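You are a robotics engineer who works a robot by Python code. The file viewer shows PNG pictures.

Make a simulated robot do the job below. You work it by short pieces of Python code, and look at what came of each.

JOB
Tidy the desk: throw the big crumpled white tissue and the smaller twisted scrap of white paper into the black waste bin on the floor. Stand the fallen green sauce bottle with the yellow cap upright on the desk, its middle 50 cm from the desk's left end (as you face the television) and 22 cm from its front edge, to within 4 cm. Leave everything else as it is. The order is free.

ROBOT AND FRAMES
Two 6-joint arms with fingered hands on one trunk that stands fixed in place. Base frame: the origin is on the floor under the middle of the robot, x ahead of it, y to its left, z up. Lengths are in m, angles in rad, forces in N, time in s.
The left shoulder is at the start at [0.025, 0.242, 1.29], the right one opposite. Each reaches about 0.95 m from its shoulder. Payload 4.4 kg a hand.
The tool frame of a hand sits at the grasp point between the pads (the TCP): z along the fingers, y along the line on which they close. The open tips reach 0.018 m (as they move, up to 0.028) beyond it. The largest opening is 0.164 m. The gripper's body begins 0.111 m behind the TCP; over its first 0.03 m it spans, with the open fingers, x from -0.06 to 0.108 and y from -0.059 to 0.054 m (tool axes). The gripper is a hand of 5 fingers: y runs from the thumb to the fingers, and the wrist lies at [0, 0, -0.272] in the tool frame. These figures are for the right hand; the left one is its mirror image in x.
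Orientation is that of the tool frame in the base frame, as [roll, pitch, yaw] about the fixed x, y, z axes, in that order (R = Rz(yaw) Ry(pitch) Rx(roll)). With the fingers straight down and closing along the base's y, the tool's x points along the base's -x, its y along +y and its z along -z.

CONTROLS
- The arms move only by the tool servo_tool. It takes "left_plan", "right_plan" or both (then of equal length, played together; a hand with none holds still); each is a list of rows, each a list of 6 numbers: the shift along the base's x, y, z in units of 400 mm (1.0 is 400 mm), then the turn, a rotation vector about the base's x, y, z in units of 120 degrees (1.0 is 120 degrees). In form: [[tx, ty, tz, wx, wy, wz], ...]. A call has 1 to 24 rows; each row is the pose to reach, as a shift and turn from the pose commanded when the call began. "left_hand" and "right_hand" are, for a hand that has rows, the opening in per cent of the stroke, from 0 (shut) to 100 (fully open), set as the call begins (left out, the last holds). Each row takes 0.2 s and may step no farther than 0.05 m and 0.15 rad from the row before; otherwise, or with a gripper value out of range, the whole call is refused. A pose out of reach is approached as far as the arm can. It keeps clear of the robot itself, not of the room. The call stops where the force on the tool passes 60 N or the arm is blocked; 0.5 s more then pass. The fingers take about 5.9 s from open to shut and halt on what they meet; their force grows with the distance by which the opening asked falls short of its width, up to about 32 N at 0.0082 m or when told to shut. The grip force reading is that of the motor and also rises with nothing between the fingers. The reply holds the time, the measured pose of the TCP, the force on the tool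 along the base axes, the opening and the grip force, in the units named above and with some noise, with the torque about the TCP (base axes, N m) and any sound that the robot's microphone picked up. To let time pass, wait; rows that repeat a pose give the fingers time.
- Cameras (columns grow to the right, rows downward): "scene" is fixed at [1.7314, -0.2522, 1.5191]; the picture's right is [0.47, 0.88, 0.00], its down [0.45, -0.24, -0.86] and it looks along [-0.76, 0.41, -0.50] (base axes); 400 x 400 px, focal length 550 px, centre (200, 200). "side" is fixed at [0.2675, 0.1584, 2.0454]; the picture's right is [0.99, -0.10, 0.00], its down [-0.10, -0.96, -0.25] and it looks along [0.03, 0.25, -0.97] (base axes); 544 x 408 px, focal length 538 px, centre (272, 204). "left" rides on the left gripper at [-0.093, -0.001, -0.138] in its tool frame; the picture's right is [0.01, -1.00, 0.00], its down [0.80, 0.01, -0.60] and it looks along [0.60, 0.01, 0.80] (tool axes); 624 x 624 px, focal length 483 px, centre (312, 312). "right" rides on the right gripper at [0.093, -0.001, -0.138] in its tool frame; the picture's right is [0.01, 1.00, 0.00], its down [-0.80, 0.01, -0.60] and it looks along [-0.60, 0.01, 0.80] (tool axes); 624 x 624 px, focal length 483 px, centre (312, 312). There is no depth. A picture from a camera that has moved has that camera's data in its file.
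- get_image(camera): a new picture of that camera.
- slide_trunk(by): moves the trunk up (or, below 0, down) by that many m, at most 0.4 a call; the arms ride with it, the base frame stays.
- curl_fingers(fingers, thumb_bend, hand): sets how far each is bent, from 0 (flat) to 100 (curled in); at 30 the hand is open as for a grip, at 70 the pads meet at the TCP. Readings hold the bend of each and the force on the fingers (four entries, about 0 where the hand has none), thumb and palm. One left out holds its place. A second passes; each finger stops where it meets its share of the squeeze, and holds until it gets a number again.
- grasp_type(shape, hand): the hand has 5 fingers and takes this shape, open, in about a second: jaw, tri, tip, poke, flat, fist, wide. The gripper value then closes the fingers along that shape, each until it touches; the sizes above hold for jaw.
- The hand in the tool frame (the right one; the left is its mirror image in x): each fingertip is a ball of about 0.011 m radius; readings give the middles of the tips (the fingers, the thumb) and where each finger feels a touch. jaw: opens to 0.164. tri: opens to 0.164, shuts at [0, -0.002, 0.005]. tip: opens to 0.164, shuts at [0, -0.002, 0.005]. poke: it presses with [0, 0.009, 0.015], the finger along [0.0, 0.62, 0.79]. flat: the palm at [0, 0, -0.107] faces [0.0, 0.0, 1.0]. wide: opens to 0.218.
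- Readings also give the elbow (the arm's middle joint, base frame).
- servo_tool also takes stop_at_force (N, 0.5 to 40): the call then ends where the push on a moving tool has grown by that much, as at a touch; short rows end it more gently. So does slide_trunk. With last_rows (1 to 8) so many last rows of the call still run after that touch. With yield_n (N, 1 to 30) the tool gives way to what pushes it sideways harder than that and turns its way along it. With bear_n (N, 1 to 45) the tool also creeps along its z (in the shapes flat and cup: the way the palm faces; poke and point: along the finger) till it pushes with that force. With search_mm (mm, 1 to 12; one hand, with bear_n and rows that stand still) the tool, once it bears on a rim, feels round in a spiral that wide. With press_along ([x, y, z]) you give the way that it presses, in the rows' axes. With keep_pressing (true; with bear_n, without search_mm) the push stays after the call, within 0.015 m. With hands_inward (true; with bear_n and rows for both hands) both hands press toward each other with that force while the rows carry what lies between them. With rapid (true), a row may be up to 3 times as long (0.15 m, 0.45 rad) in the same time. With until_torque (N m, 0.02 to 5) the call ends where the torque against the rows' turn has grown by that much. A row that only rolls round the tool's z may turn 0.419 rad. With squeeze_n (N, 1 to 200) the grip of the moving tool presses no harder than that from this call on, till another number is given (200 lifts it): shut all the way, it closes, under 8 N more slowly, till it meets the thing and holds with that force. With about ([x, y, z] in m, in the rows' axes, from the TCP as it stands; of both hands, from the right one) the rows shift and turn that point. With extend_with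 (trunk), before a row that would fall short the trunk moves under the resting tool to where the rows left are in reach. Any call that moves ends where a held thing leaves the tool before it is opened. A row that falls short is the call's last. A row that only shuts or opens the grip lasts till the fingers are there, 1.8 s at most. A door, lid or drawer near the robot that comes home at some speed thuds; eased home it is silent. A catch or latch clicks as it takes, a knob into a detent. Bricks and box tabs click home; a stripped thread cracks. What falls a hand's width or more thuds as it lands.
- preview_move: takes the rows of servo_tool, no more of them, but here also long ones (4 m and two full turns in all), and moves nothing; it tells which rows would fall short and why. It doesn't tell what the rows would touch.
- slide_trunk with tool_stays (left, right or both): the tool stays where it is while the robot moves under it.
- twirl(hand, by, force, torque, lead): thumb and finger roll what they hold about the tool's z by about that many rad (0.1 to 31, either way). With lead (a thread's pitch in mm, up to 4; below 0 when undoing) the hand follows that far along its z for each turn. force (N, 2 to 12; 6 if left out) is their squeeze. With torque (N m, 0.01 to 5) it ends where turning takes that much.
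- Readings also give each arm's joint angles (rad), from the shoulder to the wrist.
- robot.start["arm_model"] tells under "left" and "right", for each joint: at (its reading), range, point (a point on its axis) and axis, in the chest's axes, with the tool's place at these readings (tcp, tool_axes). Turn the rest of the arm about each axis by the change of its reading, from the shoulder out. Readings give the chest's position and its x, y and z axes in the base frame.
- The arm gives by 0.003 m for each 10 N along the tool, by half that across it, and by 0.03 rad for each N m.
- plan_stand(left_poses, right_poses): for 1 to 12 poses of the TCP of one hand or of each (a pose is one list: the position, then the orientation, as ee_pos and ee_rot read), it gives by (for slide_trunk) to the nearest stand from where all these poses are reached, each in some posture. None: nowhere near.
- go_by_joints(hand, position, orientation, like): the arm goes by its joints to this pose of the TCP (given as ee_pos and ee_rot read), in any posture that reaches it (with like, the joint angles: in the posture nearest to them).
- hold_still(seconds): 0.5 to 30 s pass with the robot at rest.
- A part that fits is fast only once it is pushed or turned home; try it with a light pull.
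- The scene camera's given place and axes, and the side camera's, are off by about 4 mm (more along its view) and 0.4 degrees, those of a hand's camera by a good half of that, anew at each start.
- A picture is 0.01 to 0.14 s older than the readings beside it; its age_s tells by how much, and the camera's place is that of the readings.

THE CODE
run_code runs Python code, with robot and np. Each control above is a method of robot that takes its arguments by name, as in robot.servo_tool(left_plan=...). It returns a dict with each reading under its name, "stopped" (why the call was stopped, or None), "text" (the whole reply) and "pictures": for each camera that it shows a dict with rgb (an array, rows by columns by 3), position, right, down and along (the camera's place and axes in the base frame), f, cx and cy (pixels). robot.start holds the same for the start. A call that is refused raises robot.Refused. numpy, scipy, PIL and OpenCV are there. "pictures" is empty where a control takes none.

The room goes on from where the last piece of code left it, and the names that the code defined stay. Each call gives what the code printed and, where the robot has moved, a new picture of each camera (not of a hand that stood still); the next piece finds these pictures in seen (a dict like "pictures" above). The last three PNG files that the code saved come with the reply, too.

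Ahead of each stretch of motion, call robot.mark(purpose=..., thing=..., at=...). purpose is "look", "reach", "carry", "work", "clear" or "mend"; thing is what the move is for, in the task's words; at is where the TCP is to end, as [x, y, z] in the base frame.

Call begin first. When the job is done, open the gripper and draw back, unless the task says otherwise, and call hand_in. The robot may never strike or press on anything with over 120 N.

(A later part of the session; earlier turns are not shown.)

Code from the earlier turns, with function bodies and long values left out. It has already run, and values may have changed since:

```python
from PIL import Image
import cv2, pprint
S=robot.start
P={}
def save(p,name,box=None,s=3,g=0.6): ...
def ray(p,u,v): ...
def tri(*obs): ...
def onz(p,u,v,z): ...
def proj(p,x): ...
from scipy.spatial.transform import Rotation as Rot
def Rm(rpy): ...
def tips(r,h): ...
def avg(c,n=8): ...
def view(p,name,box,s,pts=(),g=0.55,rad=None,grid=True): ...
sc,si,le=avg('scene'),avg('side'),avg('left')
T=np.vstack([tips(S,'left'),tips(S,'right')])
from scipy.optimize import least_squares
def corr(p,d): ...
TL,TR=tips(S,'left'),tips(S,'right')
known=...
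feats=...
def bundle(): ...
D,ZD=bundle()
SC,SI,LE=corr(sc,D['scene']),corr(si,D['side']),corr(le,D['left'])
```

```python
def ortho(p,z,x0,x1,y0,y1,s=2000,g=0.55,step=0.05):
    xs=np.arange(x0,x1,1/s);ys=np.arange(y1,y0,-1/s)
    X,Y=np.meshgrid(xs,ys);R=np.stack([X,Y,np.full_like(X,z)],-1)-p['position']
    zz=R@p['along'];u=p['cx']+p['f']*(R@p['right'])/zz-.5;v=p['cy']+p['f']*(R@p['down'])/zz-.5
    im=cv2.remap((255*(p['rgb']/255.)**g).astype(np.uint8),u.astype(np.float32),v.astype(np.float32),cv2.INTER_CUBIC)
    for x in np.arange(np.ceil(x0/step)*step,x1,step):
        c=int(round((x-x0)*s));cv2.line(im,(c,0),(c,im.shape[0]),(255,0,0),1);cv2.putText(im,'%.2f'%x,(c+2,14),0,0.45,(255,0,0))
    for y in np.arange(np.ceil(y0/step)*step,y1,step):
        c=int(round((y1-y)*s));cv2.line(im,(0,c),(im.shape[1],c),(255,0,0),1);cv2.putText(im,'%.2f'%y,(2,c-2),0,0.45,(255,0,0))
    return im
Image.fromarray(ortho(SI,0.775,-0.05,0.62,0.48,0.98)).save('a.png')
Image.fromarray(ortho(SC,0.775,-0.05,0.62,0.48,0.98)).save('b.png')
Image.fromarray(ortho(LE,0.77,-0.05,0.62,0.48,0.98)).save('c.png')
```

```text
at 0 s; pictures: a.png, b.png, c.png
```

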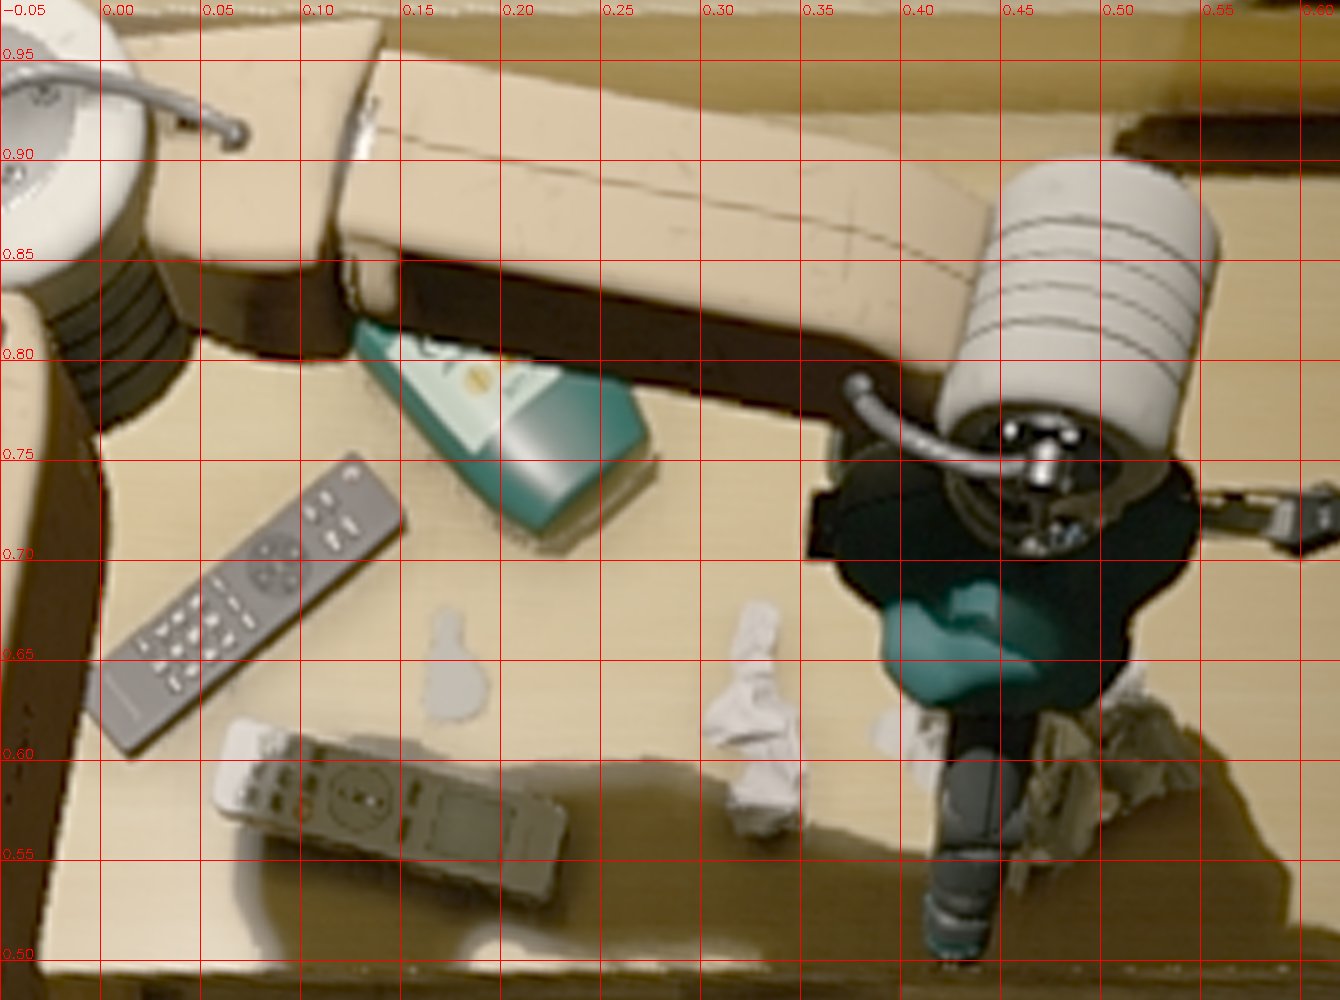

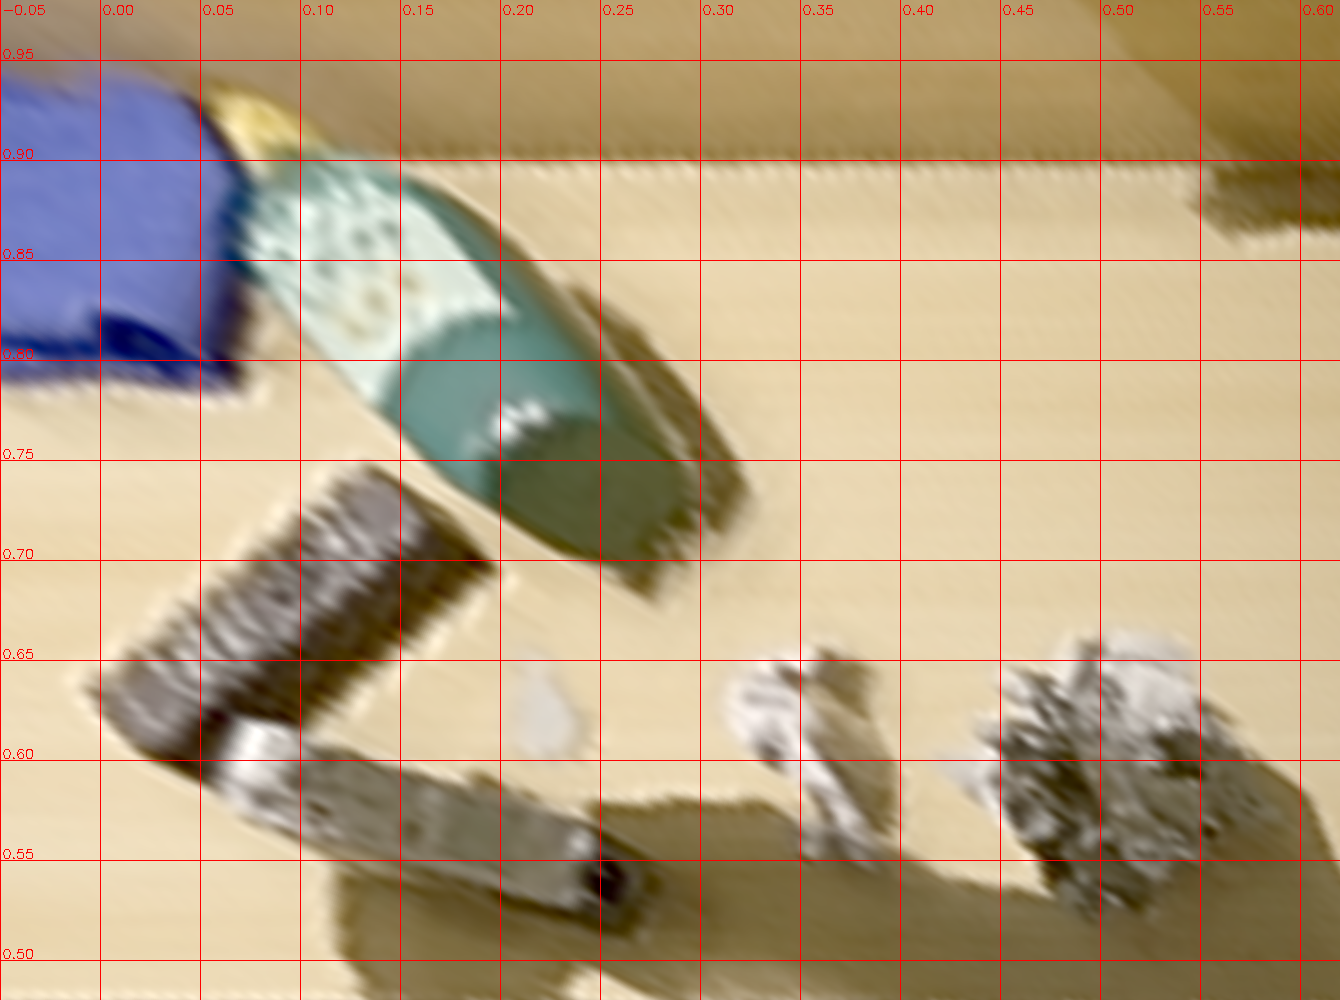

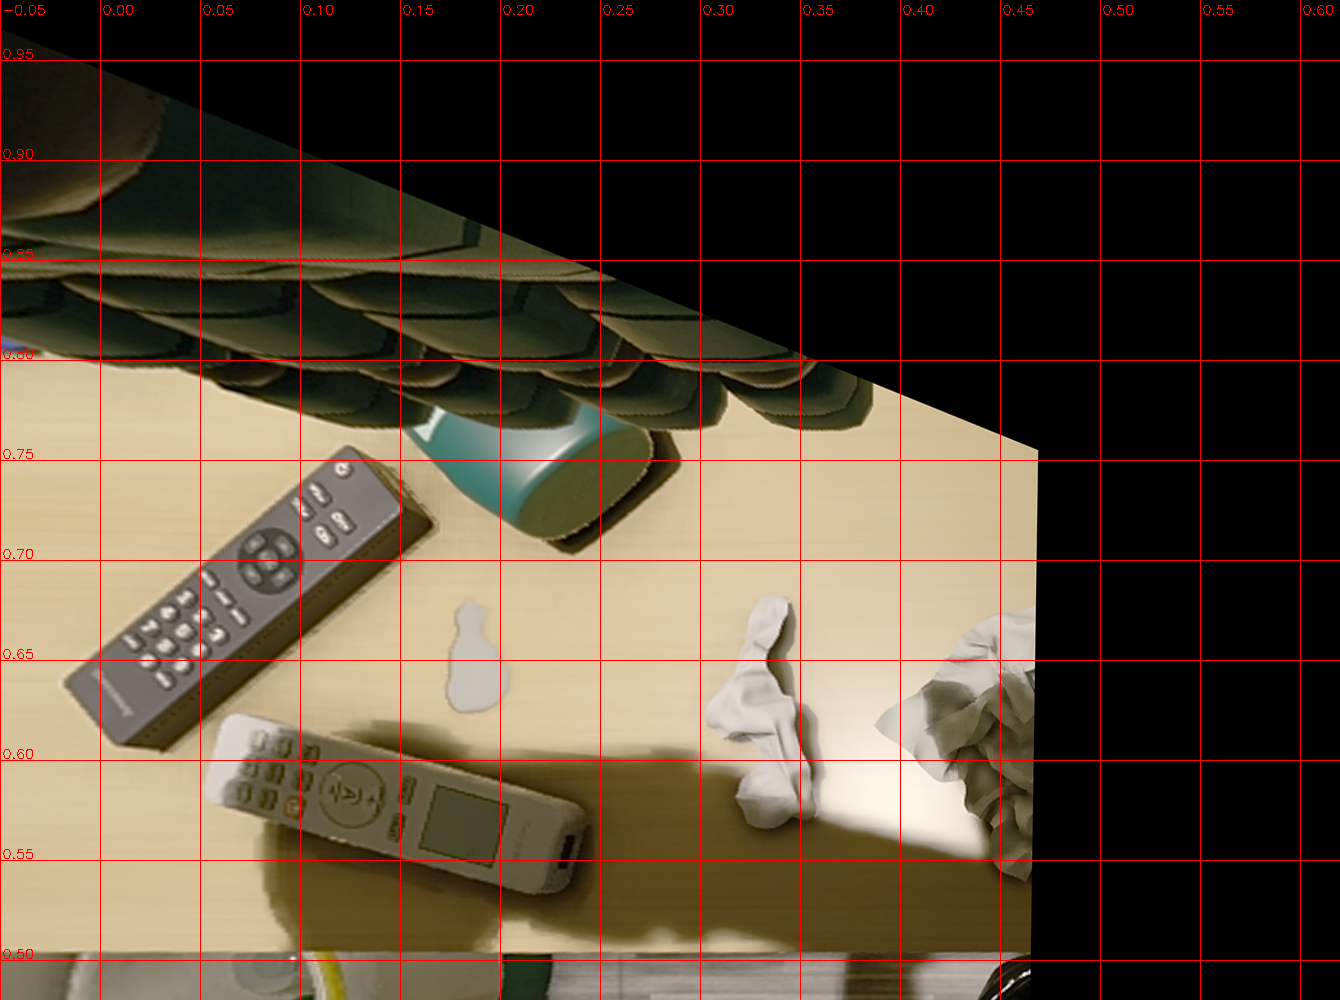

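```python
from scipy.spatial.transform import Slerp
from scipy.interpolate import CubicSpline
AM=S['arm_model']['left']
def fk(q,r=S):
    R=np.eye(3);t=np.zeros(3);pts=[]
    for i in range(7):
        a=np.array(AM['axis'][i]);p=np.array(AM['point'][i])
        pts.append(R@p+t)
        if np.linalg.norm(a)<.5: continue
        Ri=Rot.from_rotvec(a/np.linalg.norm(a)*(q[i]-AM['at'][i])).as_matrix()
        t=t+R@(p-Ri@p);R=R@Ri
    C=np.array(r['chest axes']).T;c=np.array(r['chest position'])
    return C@(R@np.array(AM['tcp'])+t)+c, C@R@np.array(AM['tool_axes']).T, np.array(pts)@C.T+c
lo=np.array(AM['range'])[:,0]-1e-6;hi=np.array(AM['range'])[:,1]+1e-6
def ik(p,R,q0,r=S):
    def f(q):
        a,b,_=fk(q,r);return np.r_[a-p,0.3*Rot.from_matrix(b@R.T).as_rotvec()]
    s=least_squares(f,np.clip(q0,lo+1e-7,hi-1e-7),bounds=(lo,hi));return s.x,np.linalg.norm(s.fun)
print(fk(AM['at'])[0],S['left_ee_pos'])
R0=np.diag([-1.,1,-1])
def Rz(d): return Rot.from_euler('z',d,degrees=True).as_matrix()
def Ry(d): return Rot.from_euler('y',d,degrees=True).as_matrix()
def down(yaw,t=0): return Rz(yaw)@R0@Ry(t)
def rpy(R): return list(Rot.from_matrix(R).as_euler('xyz'))
q=np.array(AM['at'])
for n,p,R in [('tissue',[.47,.61,.78],down(35)),('bin',[.487,.309,.56],down(35)),('bin2',[.487,.309,.53],down(60)),('scrap',[.33,.62,.78],down(95)),
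  ('bottle',[.18,.815,.785],down(129)),('bottle t10',[.18,.815,.785],down(129,10)),('bottle t15',[.18,.815,.785],down(129,15)),
  ('end h90',[.352,.721,.855],down(90,-80)),('end h60',[.352,.721,.855],down(60,-80)),('end h110',[.352,.721,.855],down(110,-80))]:
    q,e=ik(np.array(p),R,q);pts=fk(q)[2]
    print(n,q.round(2),round(e,4),'elbow',pts[3].round(2),'wrist',pts[5].round(3),'z',R[:,2].round(2))
print('ledge top',tri((SC,722/3,232/3),(SI,197/2.5,110/2.5)))
print('tv corner',[ (lambda o,d:(o+d*(y-o[1])/d[1]).round(3))(*ray(SC,962/3,163/3)) for y in (0.88,0.92,0.95)])
```

```text
[0.39090472 0.5427282  1.01744577] [0.3985, 0.5478, 1.0114]
tissue [ 0.36  0.84  0.    1.04 -2.34  1.54 -1.25] 0.0 elbow [0.16 0.5  1.08] wrist [0.47  0.61  1.052] z [ 0.  0. -1.]
bin [ 0.43  0.21  0.    0.75 -2.86  1.17 -1.03] 0.0132 elbow [0.2  0.3  0.99] wrist [0.49  0.324 0.831] z [ 0.  0. -1.]
bin2 [ 0.55  0.19  0.    0.43 -2.86  0.98 -0.62] 0.0086 elbow [0.24 0.29 1.01] wrist [0.491 0.318 0.799] z [ 0.  0. -1.]
scrap [-0.13  1.08  0.    1.48 -2.04  1.4  -0.03] 0.0 elbow [0.02 0.56 1.12] wrist [0.33  0.62  1.052] z [ 0.  0. -1.]
bottle [-0.28  1.27  0.    0.9  -1.62  1.17 -0.11] 0.0 elbow [-0.01  0.58  1.18] wrist [0.18  0.815 1.057] z [ 0.  0. -1.]
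bottle t10 [-0.17  1.24  0.    0.63 -1.46  1.26 -0.38] 0.001 elbow [0.01 0.58 1.17] wrist [0.15  0.851 1.053] z [ 0.11 -0.13 -0.98]
bottle t15 [-0.07  1.21  0.    0.45 -1.42  1.33 -0.53] 0.0041 elbow [0.03 0.57 1.16] wrist [0.135 0.865 1.049] z [ 0.16 -0.2  -0.97]
end h90 [-0.33  1.25  0.    1.9  -2.86  1.55  0.29] 0.1746 elbow [-0.02  0.58  1.18] wrist [0.292 0.537 1.101] z [ 0.    0.98 -0.17]
end h60 [-0.48  1.37  0.    1.88 -2.86  1.08  0.12] 0.1684 elbow [-0.04  0.59  1.23] wrist [0.258 0.564 1.092] z [ 0.49  0.85 -0.17]
end h110 [-0.15  1.13  0.    1.76 -2.86  1.82  0.34] 0.1871 elbow [0.01 0.56 1.14] wrist [0.339 0.547 1.102] z [-0.34  0.93 -0.17]
ledge top (array([-0.1504,  0.9408,  0.8307]), [0.0024, 0.0024])
tv corner [array([0.405, 0.88 , 1.065]), array([0.358, 0.92 , 1.049]), array([0.323, 0.95 , 1.037])]
at 0 s; pictures: none, as the robot has not moved
```

```python
rng=np.random.default_rng(0)
def allik(p,R,r=S,n=25):
    out=[]
    for i in range(n):
        q,e=ik(np.array(p),R,rng.uniform(lo,hi),r)
        if e<1e-3 and not any(np.abs(q-o).max()<.05 for o in out): out.append(q)
    return out
for h in (0,20,40,60,75,90,110):
  for t in (-80,):
    for q in allik([.352,.721,.855],down(h,t),n=15):
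        pts=fk(q)[2];print(h,t,q.round(2),'elbow',pts[3].round(2),'wrist',pts[5].round(3))
for q in allik([.487,.309,.56],down(35),n=15): print('bin',q.round(2))
```

```text
0 -80 [-0.46  0.98 -0.    1.03  0.21  0.82  2.37] elbow [-0.08  0.53  1.11] wrist [0.084 0.721 0.902]
20 -80 [-0.59  0.92  0.    1.41 -2.09 -0.48 -1.55] elbow [-0.12  0.51  1.11] wrist [0.1   0.629 0.902]
20 -80 [-0.59  0.92 -0.    1.41  1.05  0.48  1.6 ] elbow [-0.12  0.51  1.11] wrist [0.1   0.629 0.902]
40 -80 [-0.54  0.8  -0.    1.61  1.96  0.61  0.63] elbow [-0.12  0.49  1.08] wrist [0.147 0.549 0.902]
40 -80 [-0.54  0.8   0.    1.61 -1.18 -0.61 -2.51] elbow [-0.12  0.49  1.08] wrist [0.147 0.549 0.902]
60 -80 [-0.38  0.65 -0.    1.66  2.23  0.97  0.25] elbow [-0.08  0.45  1.02] wrist [0.218 0.489 0.902]
60 -80 [-0.38  0.65  0.    1.66 -0.91 -0.97 -2.89] elbow [-0.08  0.45  1.02] wrist [0.218 0.489 0.902]
75 -80 [-0.22  0.56  0.    1.6   2.25  1.23  0.15] elbow [-0.03  0.43  0.99] wrist [0.283 0.462 0.902]
75 -80 [-0.22  0.56  0.    1.6  -0.89 -1.23 -2.99] elbow [-0.03  0.43  0.99] wrist [0.282 0.462 0.902]
90 -80 [-0.04  0.51 -0.    1.44  2.25  1.47  0.14] elbow [0.04 0.41 0.98] wrist [0.352 0.453 0.902]
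90 -80 [-0.04  0.51  0.    1.44 -0.9  -1.47 -3.  ] elbow [0.04 0.41 0.98] wrist [0.352 0.453 0.902]
110 -80 [ 0.24  0.5  -0.    1.1  -0.86 -1.72 -2.91] elbow [0.14 0.41 0.99] wrist [0.444 0.469 0.902]
110 -80 [ 0.24  0.5  -0.    1.1   2.28  1.72  0.24] elbow [0.14 0.41 0.99] wrist [0.444 0.469 0.902]
bin [ 0.41  0.18 -0.    0.79  0.21 -1.19  2.15]
at 0 s; pictures: none, as the robot has not moved
```

```python
CMD=[np.array(S['left_ee_pos']),Rm(S['left_ee_rot'])]
def torows(poses):
    return [list(np.r_[(p-CMD[0])/0.4,Rot.from_matrix(R@CMD[1].T).as_rotvec()/np.radians(120)].astype(float)) for p,R in poses]
def path(wps,v=0.04,w=0.12,smooth=0.05,nmin=2):
    ps=[CMD[0]]+[np.array(p,float) for p,R in wps];Rs=[CMD[1]]+[R for p,R in wps]
    T=[0]
    for i in range(len(wps)):
        T.append(T[-1]+max(np.linalg.norm(ps[i+1]-ps[i])/v,Rot.from_matrix(Rs[i+1]@Rs[i].T).magnitude()/w,1e-3))
    T=np.array(T);ps=np.array(ps);sl=Slerp(T,Rot.from_matrix(np.array(Rs)))
    n=max(int(np.ceil(T[-1]+1.3)),nmin)
    sp=np.minimum(1,np.minimum(np.arange(n)+.9,n-np.arange(n)-.1)/2.2);ts=np.cumsum(sp)/sp.sum()*T[-1]
    out=[]
    for t in ts:
        t=min(t,T[-1]);h=min(smooth/v,t,T[-1]-t);tt=np.clip(np.linspace(t-h,t+h,11),0,T[-1])
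        out.append((np.array([np.interp(tt,T,ps[:,k]).mean() for k in range(3)]),sl(tt).mean().as_matrix()))
    return out
def show(r):
    print('stopped',r['stopped'],'t',r.get('clock'))
    for k in r:
        if k.startswith('left_') or k.startswith('chest p') or 'sound' in k: print(' ',k,r[k])
last=S
def go(poses,**kw):
    global last
    r=robot.servo_tool(left_plan=torows(poses),**kw)
    if r['stopped']: CMD[:]=[np.array(r['left_ee_pos']),Rm(r['left_ee_rot'])]
    else: CMD[:]=[poses[-1][0].copy(),poses[-1][1].copy()]
    last=r;show(r);return r
def prev(poses): print(robot.preview_move(left_plan=torows(poses))['text'])
pl=path([([.468,.608,.87],down(38))])
prev(pl)
robot.mark(purpose='reach',thing='big crumpled white tissue',at=[.468,.608,.785])
r=go(pl)
```

```text
every row is in reach
left fingertips at the last pose, as now bent (base frame): [[0.441, 0.706, 0.866], [0.419, 0.688, 0.866], [0.397, 0.671, 0.866], [0.374, 0.653, 0.866], [0.525, 0.53, 0.869]]
stopped None t 2.0
  left_ee_pos [0.4654, 0.6074, 0.8697]
  left_ee_rot [3.141, 0.003, -2.478]
  left_ft_force [0.1, 0.8, -0.2]
  left_ft_torque [0.0, 0.0, -0.01]
  left_grip_width 0.1637
  left_grip_force 0.0
  left_shape jaw
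  left_bend [30.0, 30.0]
  left_finger forces [0.0, 0.0, 0.1, 0.0, 0.0, 0.1]
  left_fingertips [[-0.0426, 0.093, 0.0067], [-0.0139, 0.0928, 0.0058], [0.0146, 0.0928, 0.0065], [0.0438, 0.0926, 0.0064], [0.0004, -0.0968, 0.0032]]
  left_joint angles [0.305, 1.005, 0.0, 1.312, -2.175, 1.702, -1.037]
  left_elbow [0.137, 0.5348, 1.12]
  chest position [0.0119, 0.0058, 1.289]
at 2 s; pictures: scene, left, side
```

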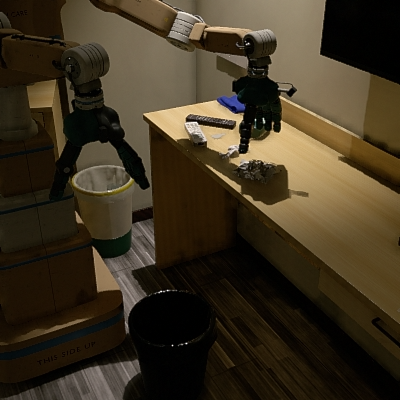

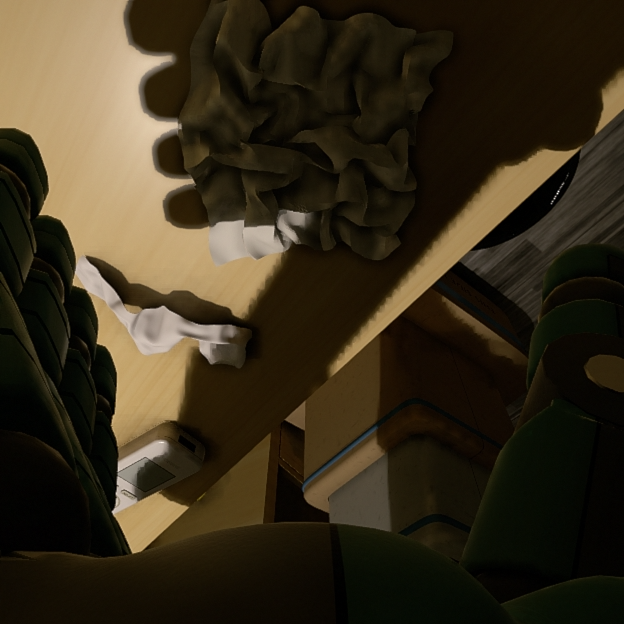

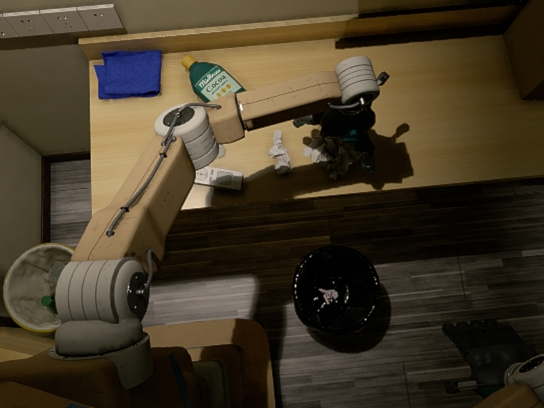

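```python
le1=avg('left',4);si1=avg('side');sc1=avg('scene')
LE1=corr(le1,D['left']);SI1=corr(si1,D['side'])
Image.fromarray(ortho(LE1,0.768,0.2,0.62,0.48,0.75,s=3000,g=0.45)).save('a.png')
view(le1,'b.png',(60,0,480,520),2.5,g=0.45)
view(corr(sc1,D['scene']),'c.png',(200,90,310,200),9,tips(last,'left'),rad=0.011)
print('edge',onz(LE1,623,107,ZD),onz(LE1,330,377,ZD),onz(LE1,150,545,ZD))
```

```text
edge [0.5836 0.5041 0.7535] [0.3469 0.5038 0.7535] [0.044  0.5014 0.7535]
at 2 s; pictures: a.png, b.png, c.png
```

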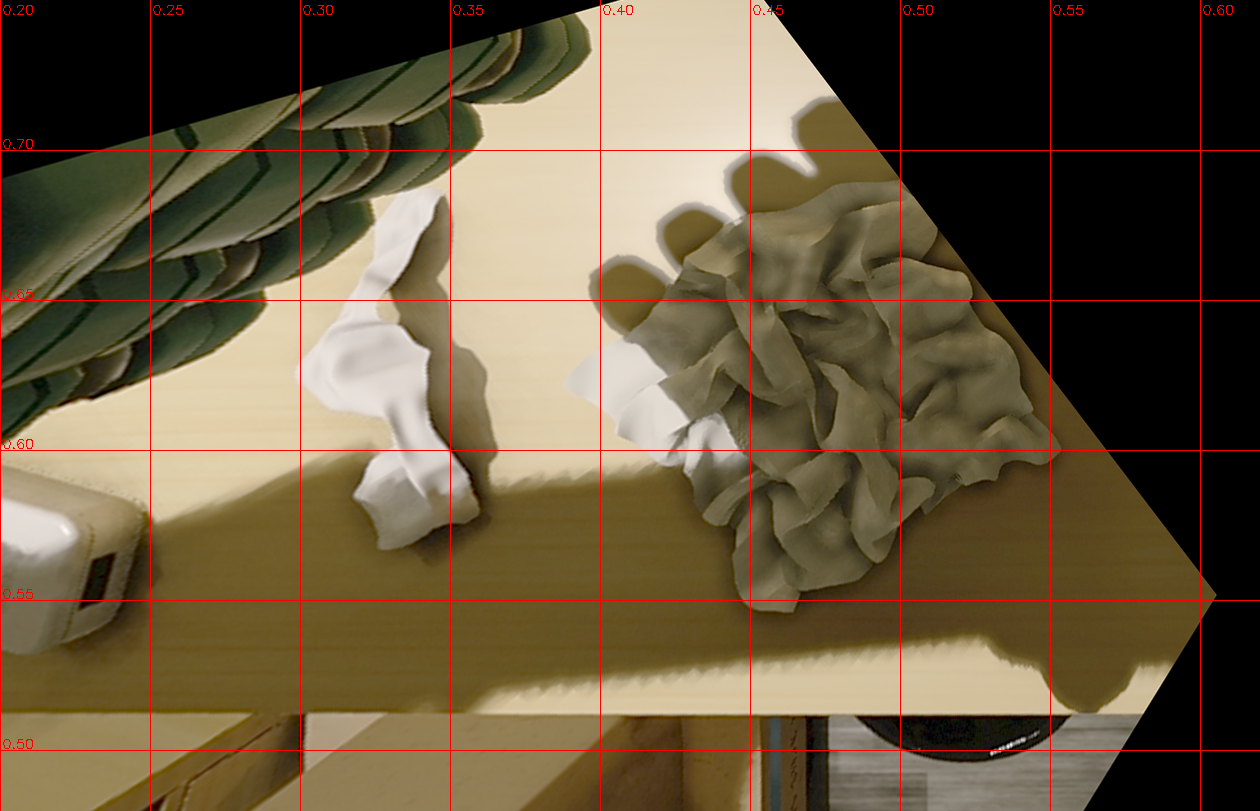

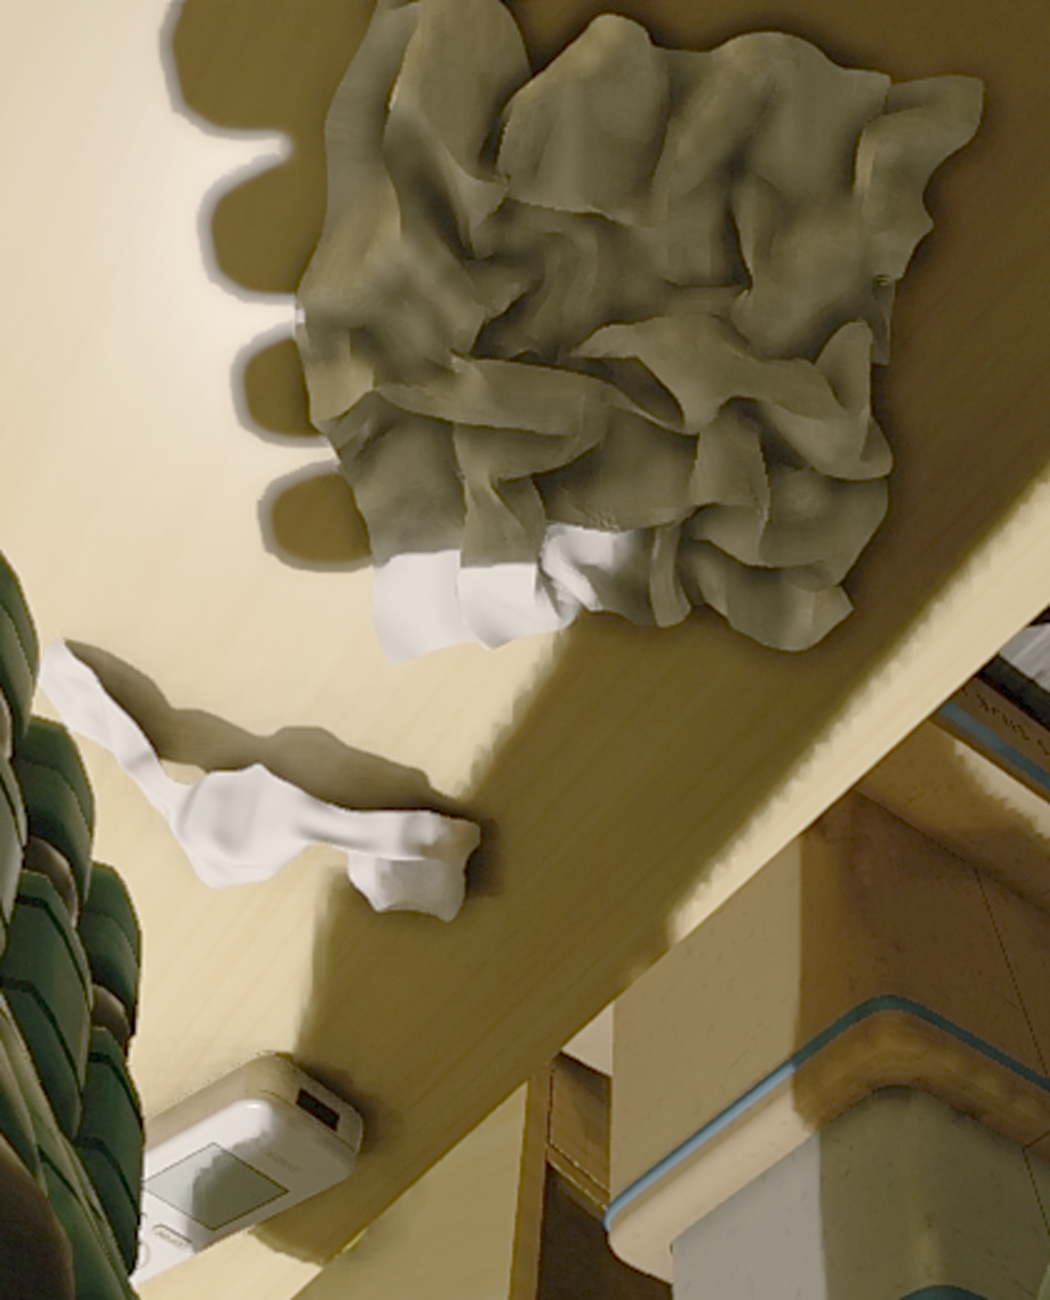

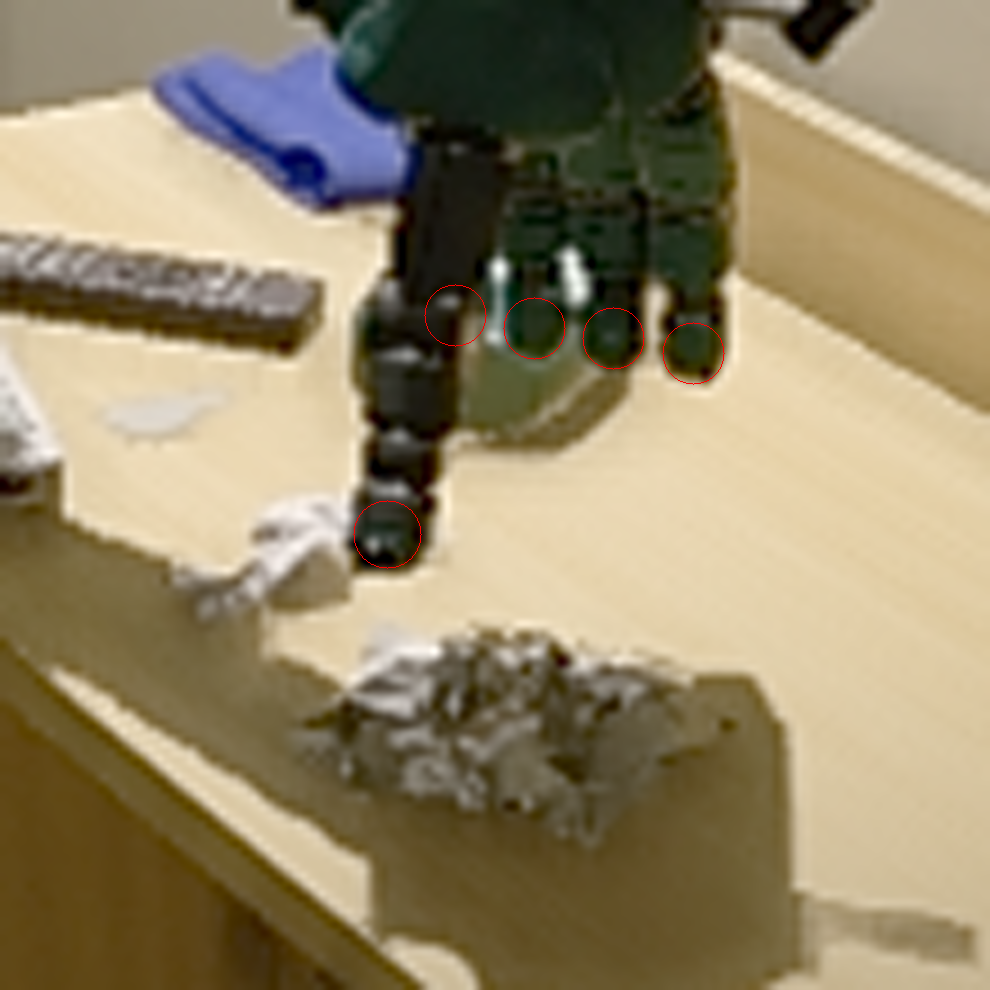

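```python
robot.mark(purpose='reach',thing='big crumpled white tissue',at=[.474,.618,.783])
r=go(path([([.474,.618,.783],down(37))],v=0.03),left_hand=86)
if not r['stopped'] and abs(r['left_ft_force'][2])<4:
    r=go([tuple(CMD)]*1,left_hand=0,squeeze_n=9)
    print(r['text'])
```

```text
stopped None t 4.2
  left_ee_pos [0.471, 0.6158, 0.7846]
  left_ee_rot [3.14, -0.002, -2.498]
  left_ft_force [0.3, 0.6, -0.9]
  left_ft_torque [0.01, -0.01, -0.02]
  left_grip_width 0.1404
  left_grip_force 0.0
  left_shape jaw
  left_bend [36.0, 36.0]
  left_finger forces [0.0, 0.0, 0.0, 0.0, 0.1, 0.0]
  left_fingertips [[-0.0436, 0.0807, 0.0056], [-0.0139, 0.081, 0.0058], [0.0143, 0.0806, 0.0056], [0.0426, 0.081, 0.006], [-0.0001, -0.0842, 0.0042]]
  left_joint angles [0.337, 0.869, 0.0, 1.091, -2.316, 1.559, -1.19]
  left_elbow [0.1559, 0.5007, 1.0871]
  chest position [0.0122, 0.0057, 1.289]
stopped None t 9.7
  left_ee_pos [0.4709, 0.6159, 0.7843]
  left_ee_rot [3.14, -0.002, -2.498]
  left_ft_force [0.3, 0.9, 0.7]
  left_mean force [0.15, -0.08, 0.03]
  left_ft_torque [-0.03, 0.02, -0.02]
  left_grip_width 0.0
  left_grip_force 0.2
  left_shape jaw
  left_bend [72.0, 67.0]
  left_finger forces [0.0, 0.1, 0.0, 0.0, 0.1, 0.1]
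  left_fingertips [[-0.0428, 0.0052, 0.0067], [-0.0144, 0.005, 0.0078], [0.0135, 0.0049, 0.0075], [0.0428, 0.0059, 0.0073], [0.0003, -0.0209, 0.0042]]
  left_joint angles [0.339, 0.869, 0.0, 1.089, -2.316, 1.559, -1.19]
  left_elbow [0.1577, 0.5043, 1.0872]
  chest position [0.0122, 0.0057, 1.289]
clock: 9.7
left_ee_pos: [0.4709, 0.6159, 0.7843]
left_ee_rot: [3.14, -0.002, -2.498]
left_ft_force: [0.3, 0.9, 0.7]
left_mean force: [0.15, -0.08, 0.03]
left_ft_torque: [-0.03, 0.02, -0.02]
left_grip_width: 0.0
left_grip_force: 0.2
left_shape: jaw
left_bend: [72.0, 67.0]
left_finger forces: [0.0, 0.1, 0.0, 0.0, 0.1, 0.1]
left_fingertips: [[-0.0428, 0.0052, 0.0067], [-0.0144, 0.005, 0.0078], [0.0135, 0.0049, 0.0075], [0.0428, 0.0059, 0.0073], [0.0003, -0.0209, 0.0042]]
left_joint angles: [0.339, 0.869, 0.0, 1.089, -2.316, 1.559, -1.19]
left_elbow: [0.1577, 0.5043, 1.0872]
right_ee_pos: [0.6616, 0.06, 0.9397]
right_ee_rot: [3.139, -0.003, 3.139]
right_ft_force: [0.7, -0.1, -0.2]
right_mean force: [-0.02, 0.02, -0.05]
right_ft_torque: [0.0, -0.04, 0.01]
right_grip_width: 0.164
right_grip_force: 0.1
right_shape: jaw
right_bend: [30.0, 30.0]
right_finger forces: [0.0, 0.1, 0.1, 0.1, 0.0, 0.0]
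right_fingertips: [[0.0429, 0.0928, 0.007], [0.0137, 0.0938, 0.0067], [-0.0142, 0.0931, 0.007], [-0.0426, 0.0929, 0.0072], [0.0005, -0.096, 0.0043]]
right_joint angles: [1.396, -0.166, 0.0, 0.351, 0.188, -1.611, -1.091]
right_elbow: [0.3612, -0.092, 1.2305]
left joints allow a turn about the tool's z of: [1.745, -4.189]
trunk travel left (down, up): [-0.542, 0.2]
chest position: [0.0122, 0.0057, 1.289]
chest axes: [[0.9998, -0.0001, -0.0183], [0.0, 1.0, -0.0045], [0.0183, 0.0045, 0.9998]]
at 10 s; pictures: scene, left, side
```

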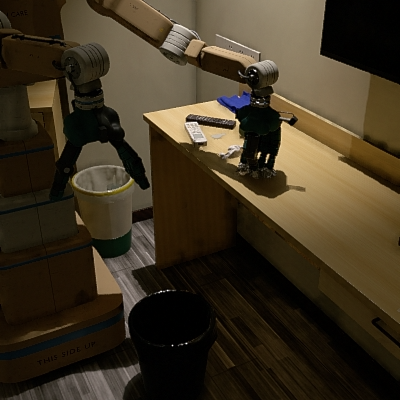

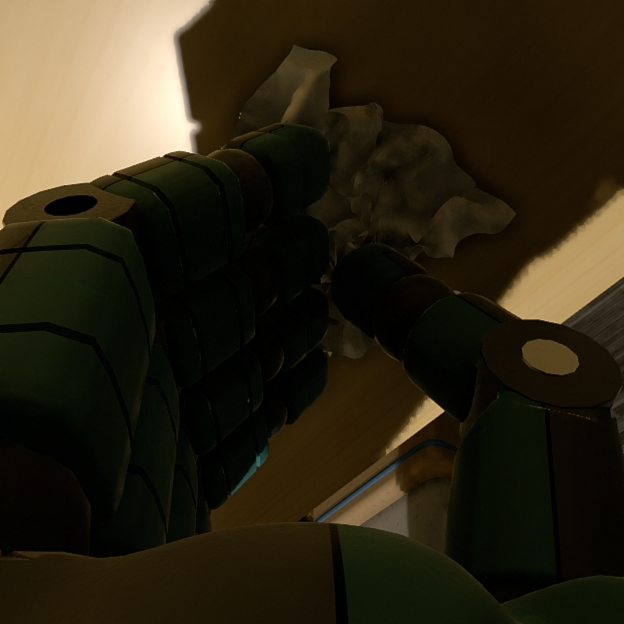

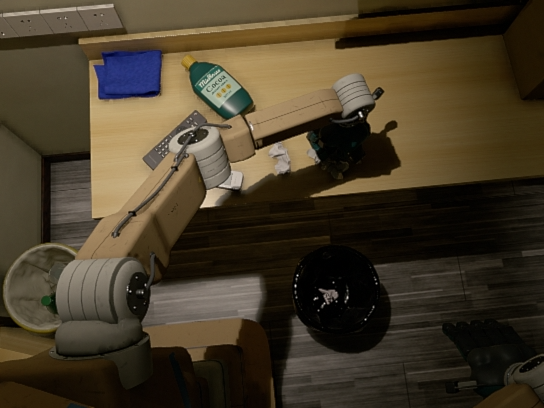

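```python
def cams(n=6):
    return corr(avg('scene',n),D['scene']),corr(avg('side',n),D['side']),corr(avg('left',n),D['left'])
A,B,C=cams()
view(C,'a.png',(180,20,540,420),3,g=0.35)
view(A,'b.png',(215,130,305,200),12,tips(last,'left'),g=0.45)
view(B,'c.png',(280,100,400,200),9,g=0.45)
```

```text
at 11 s; pictures: a.png, b.png, c.png
```

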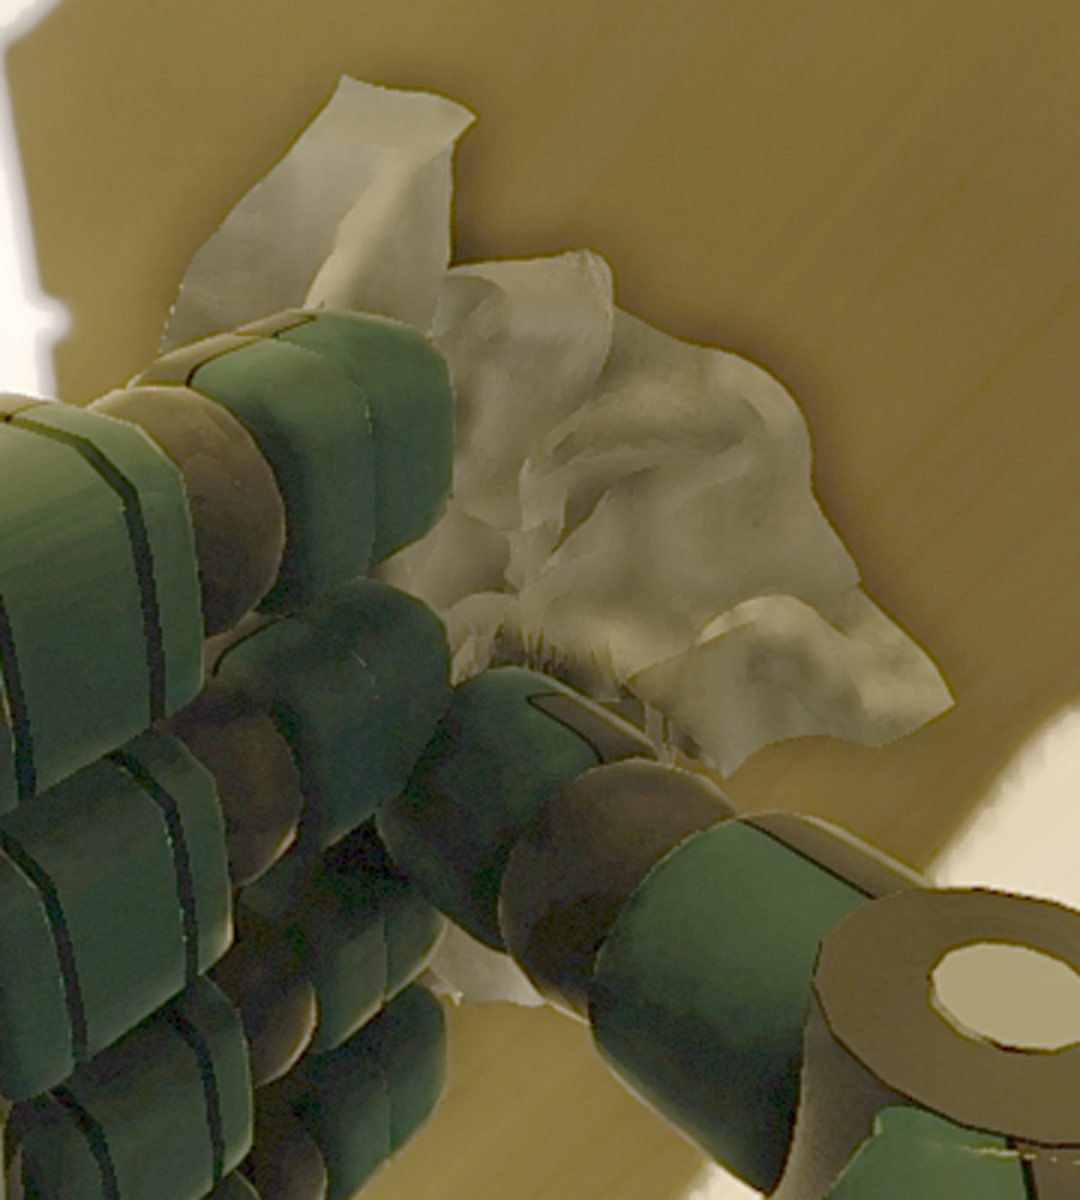

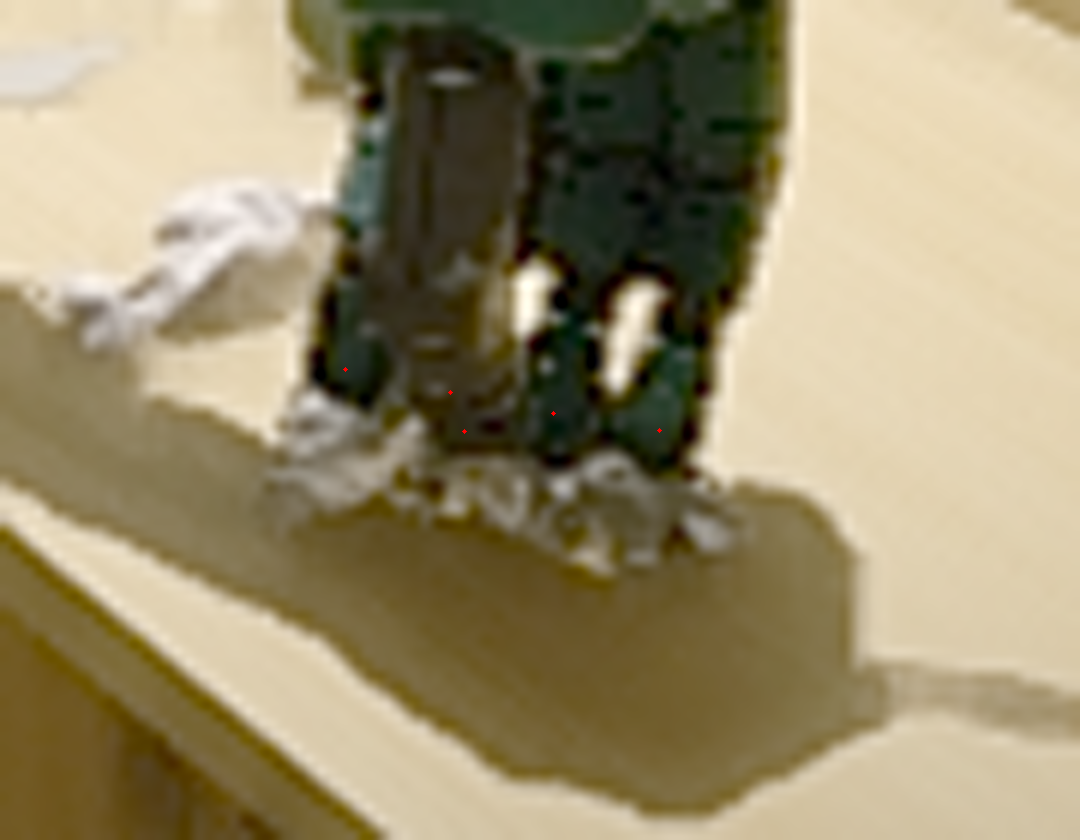

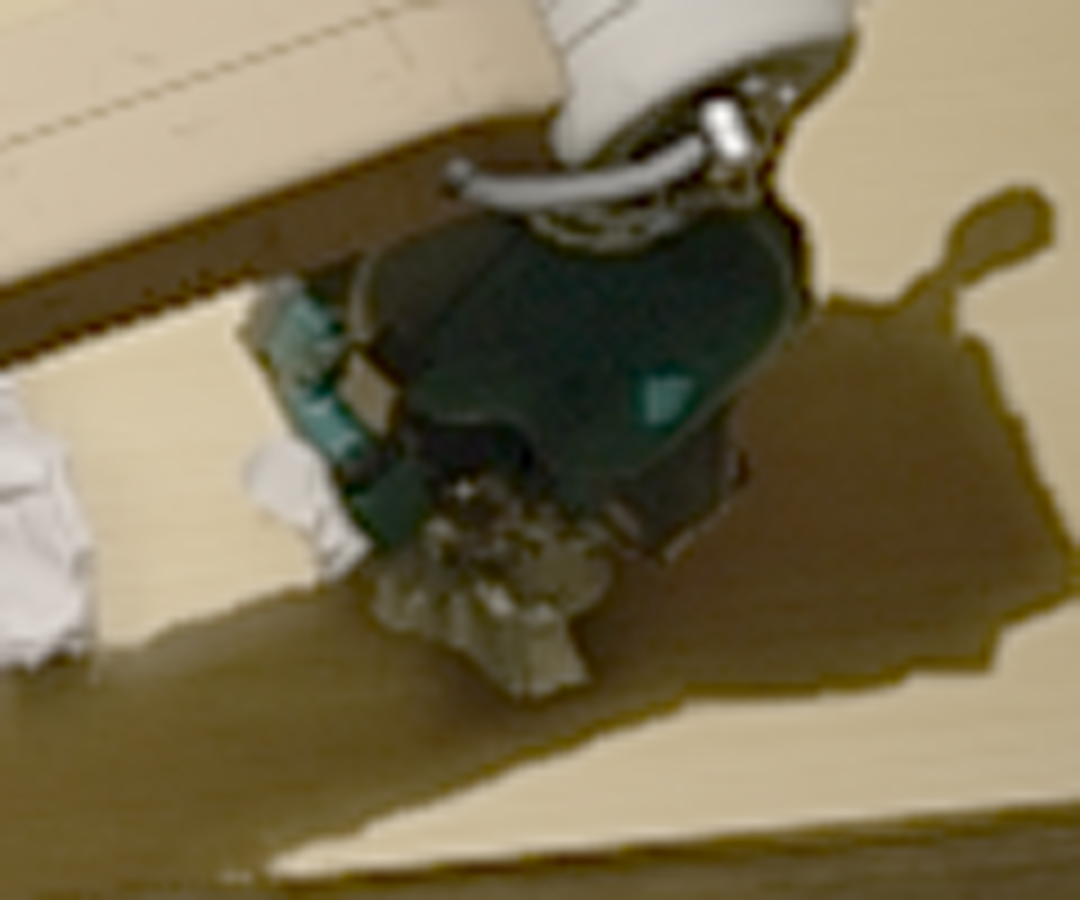

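```python
robot.mark(purpose='carry',thing='big crumpled white tissue',at=[.475,.60,.86])
r=go(path([([.474,.618,.82],down(37)),([.475,.60,.86],down(37))],v=0.025))
A,B,C=cams(3)
view(C,'a.png',(150,0,570,450),2.5,g=0.35)
view(A,'b.png',(205,100,315,200),10,tips(last,'left'),g=0.45)
```

```text
stopped None t 12.3
  left_ee_pos [0.471, 0.5978, 0.8625]
  left_ee_rot [3.14, -0.002, -2.498]
  left_ft_force [-0.4, -0.3, -0.6]
  left_ft_torque [-0.01, 0.02, 0.01]
  left_grip_width 0.0
  left_grip_force 2.8
  left_shape jaw
  left_bend [71.0, 70.0]
  left_finger forces [0.0, 0.0, 0.1, 0.0, 0.0, 0.0]
  left_fingertips [[-0.043, 0.0073, 0.0065], [-0.0142, 0.0064, 0.0069], [0.0136, 0.0067, 0.0062], [0.0429, 0.0069, 0.0069], [-0.0002, -0.0111, 0.004]]
  left_joint angles [0.323, 0.972, 0.0, 1.302, -2.21, 1.71, -1.054]
  left_elbow [0.1448, 0.5267, 1.1118]
  chest position [0.0121, 0.0057, 1.289]
at 13 s; pictures: scene, left, side, a.png, b.png
```

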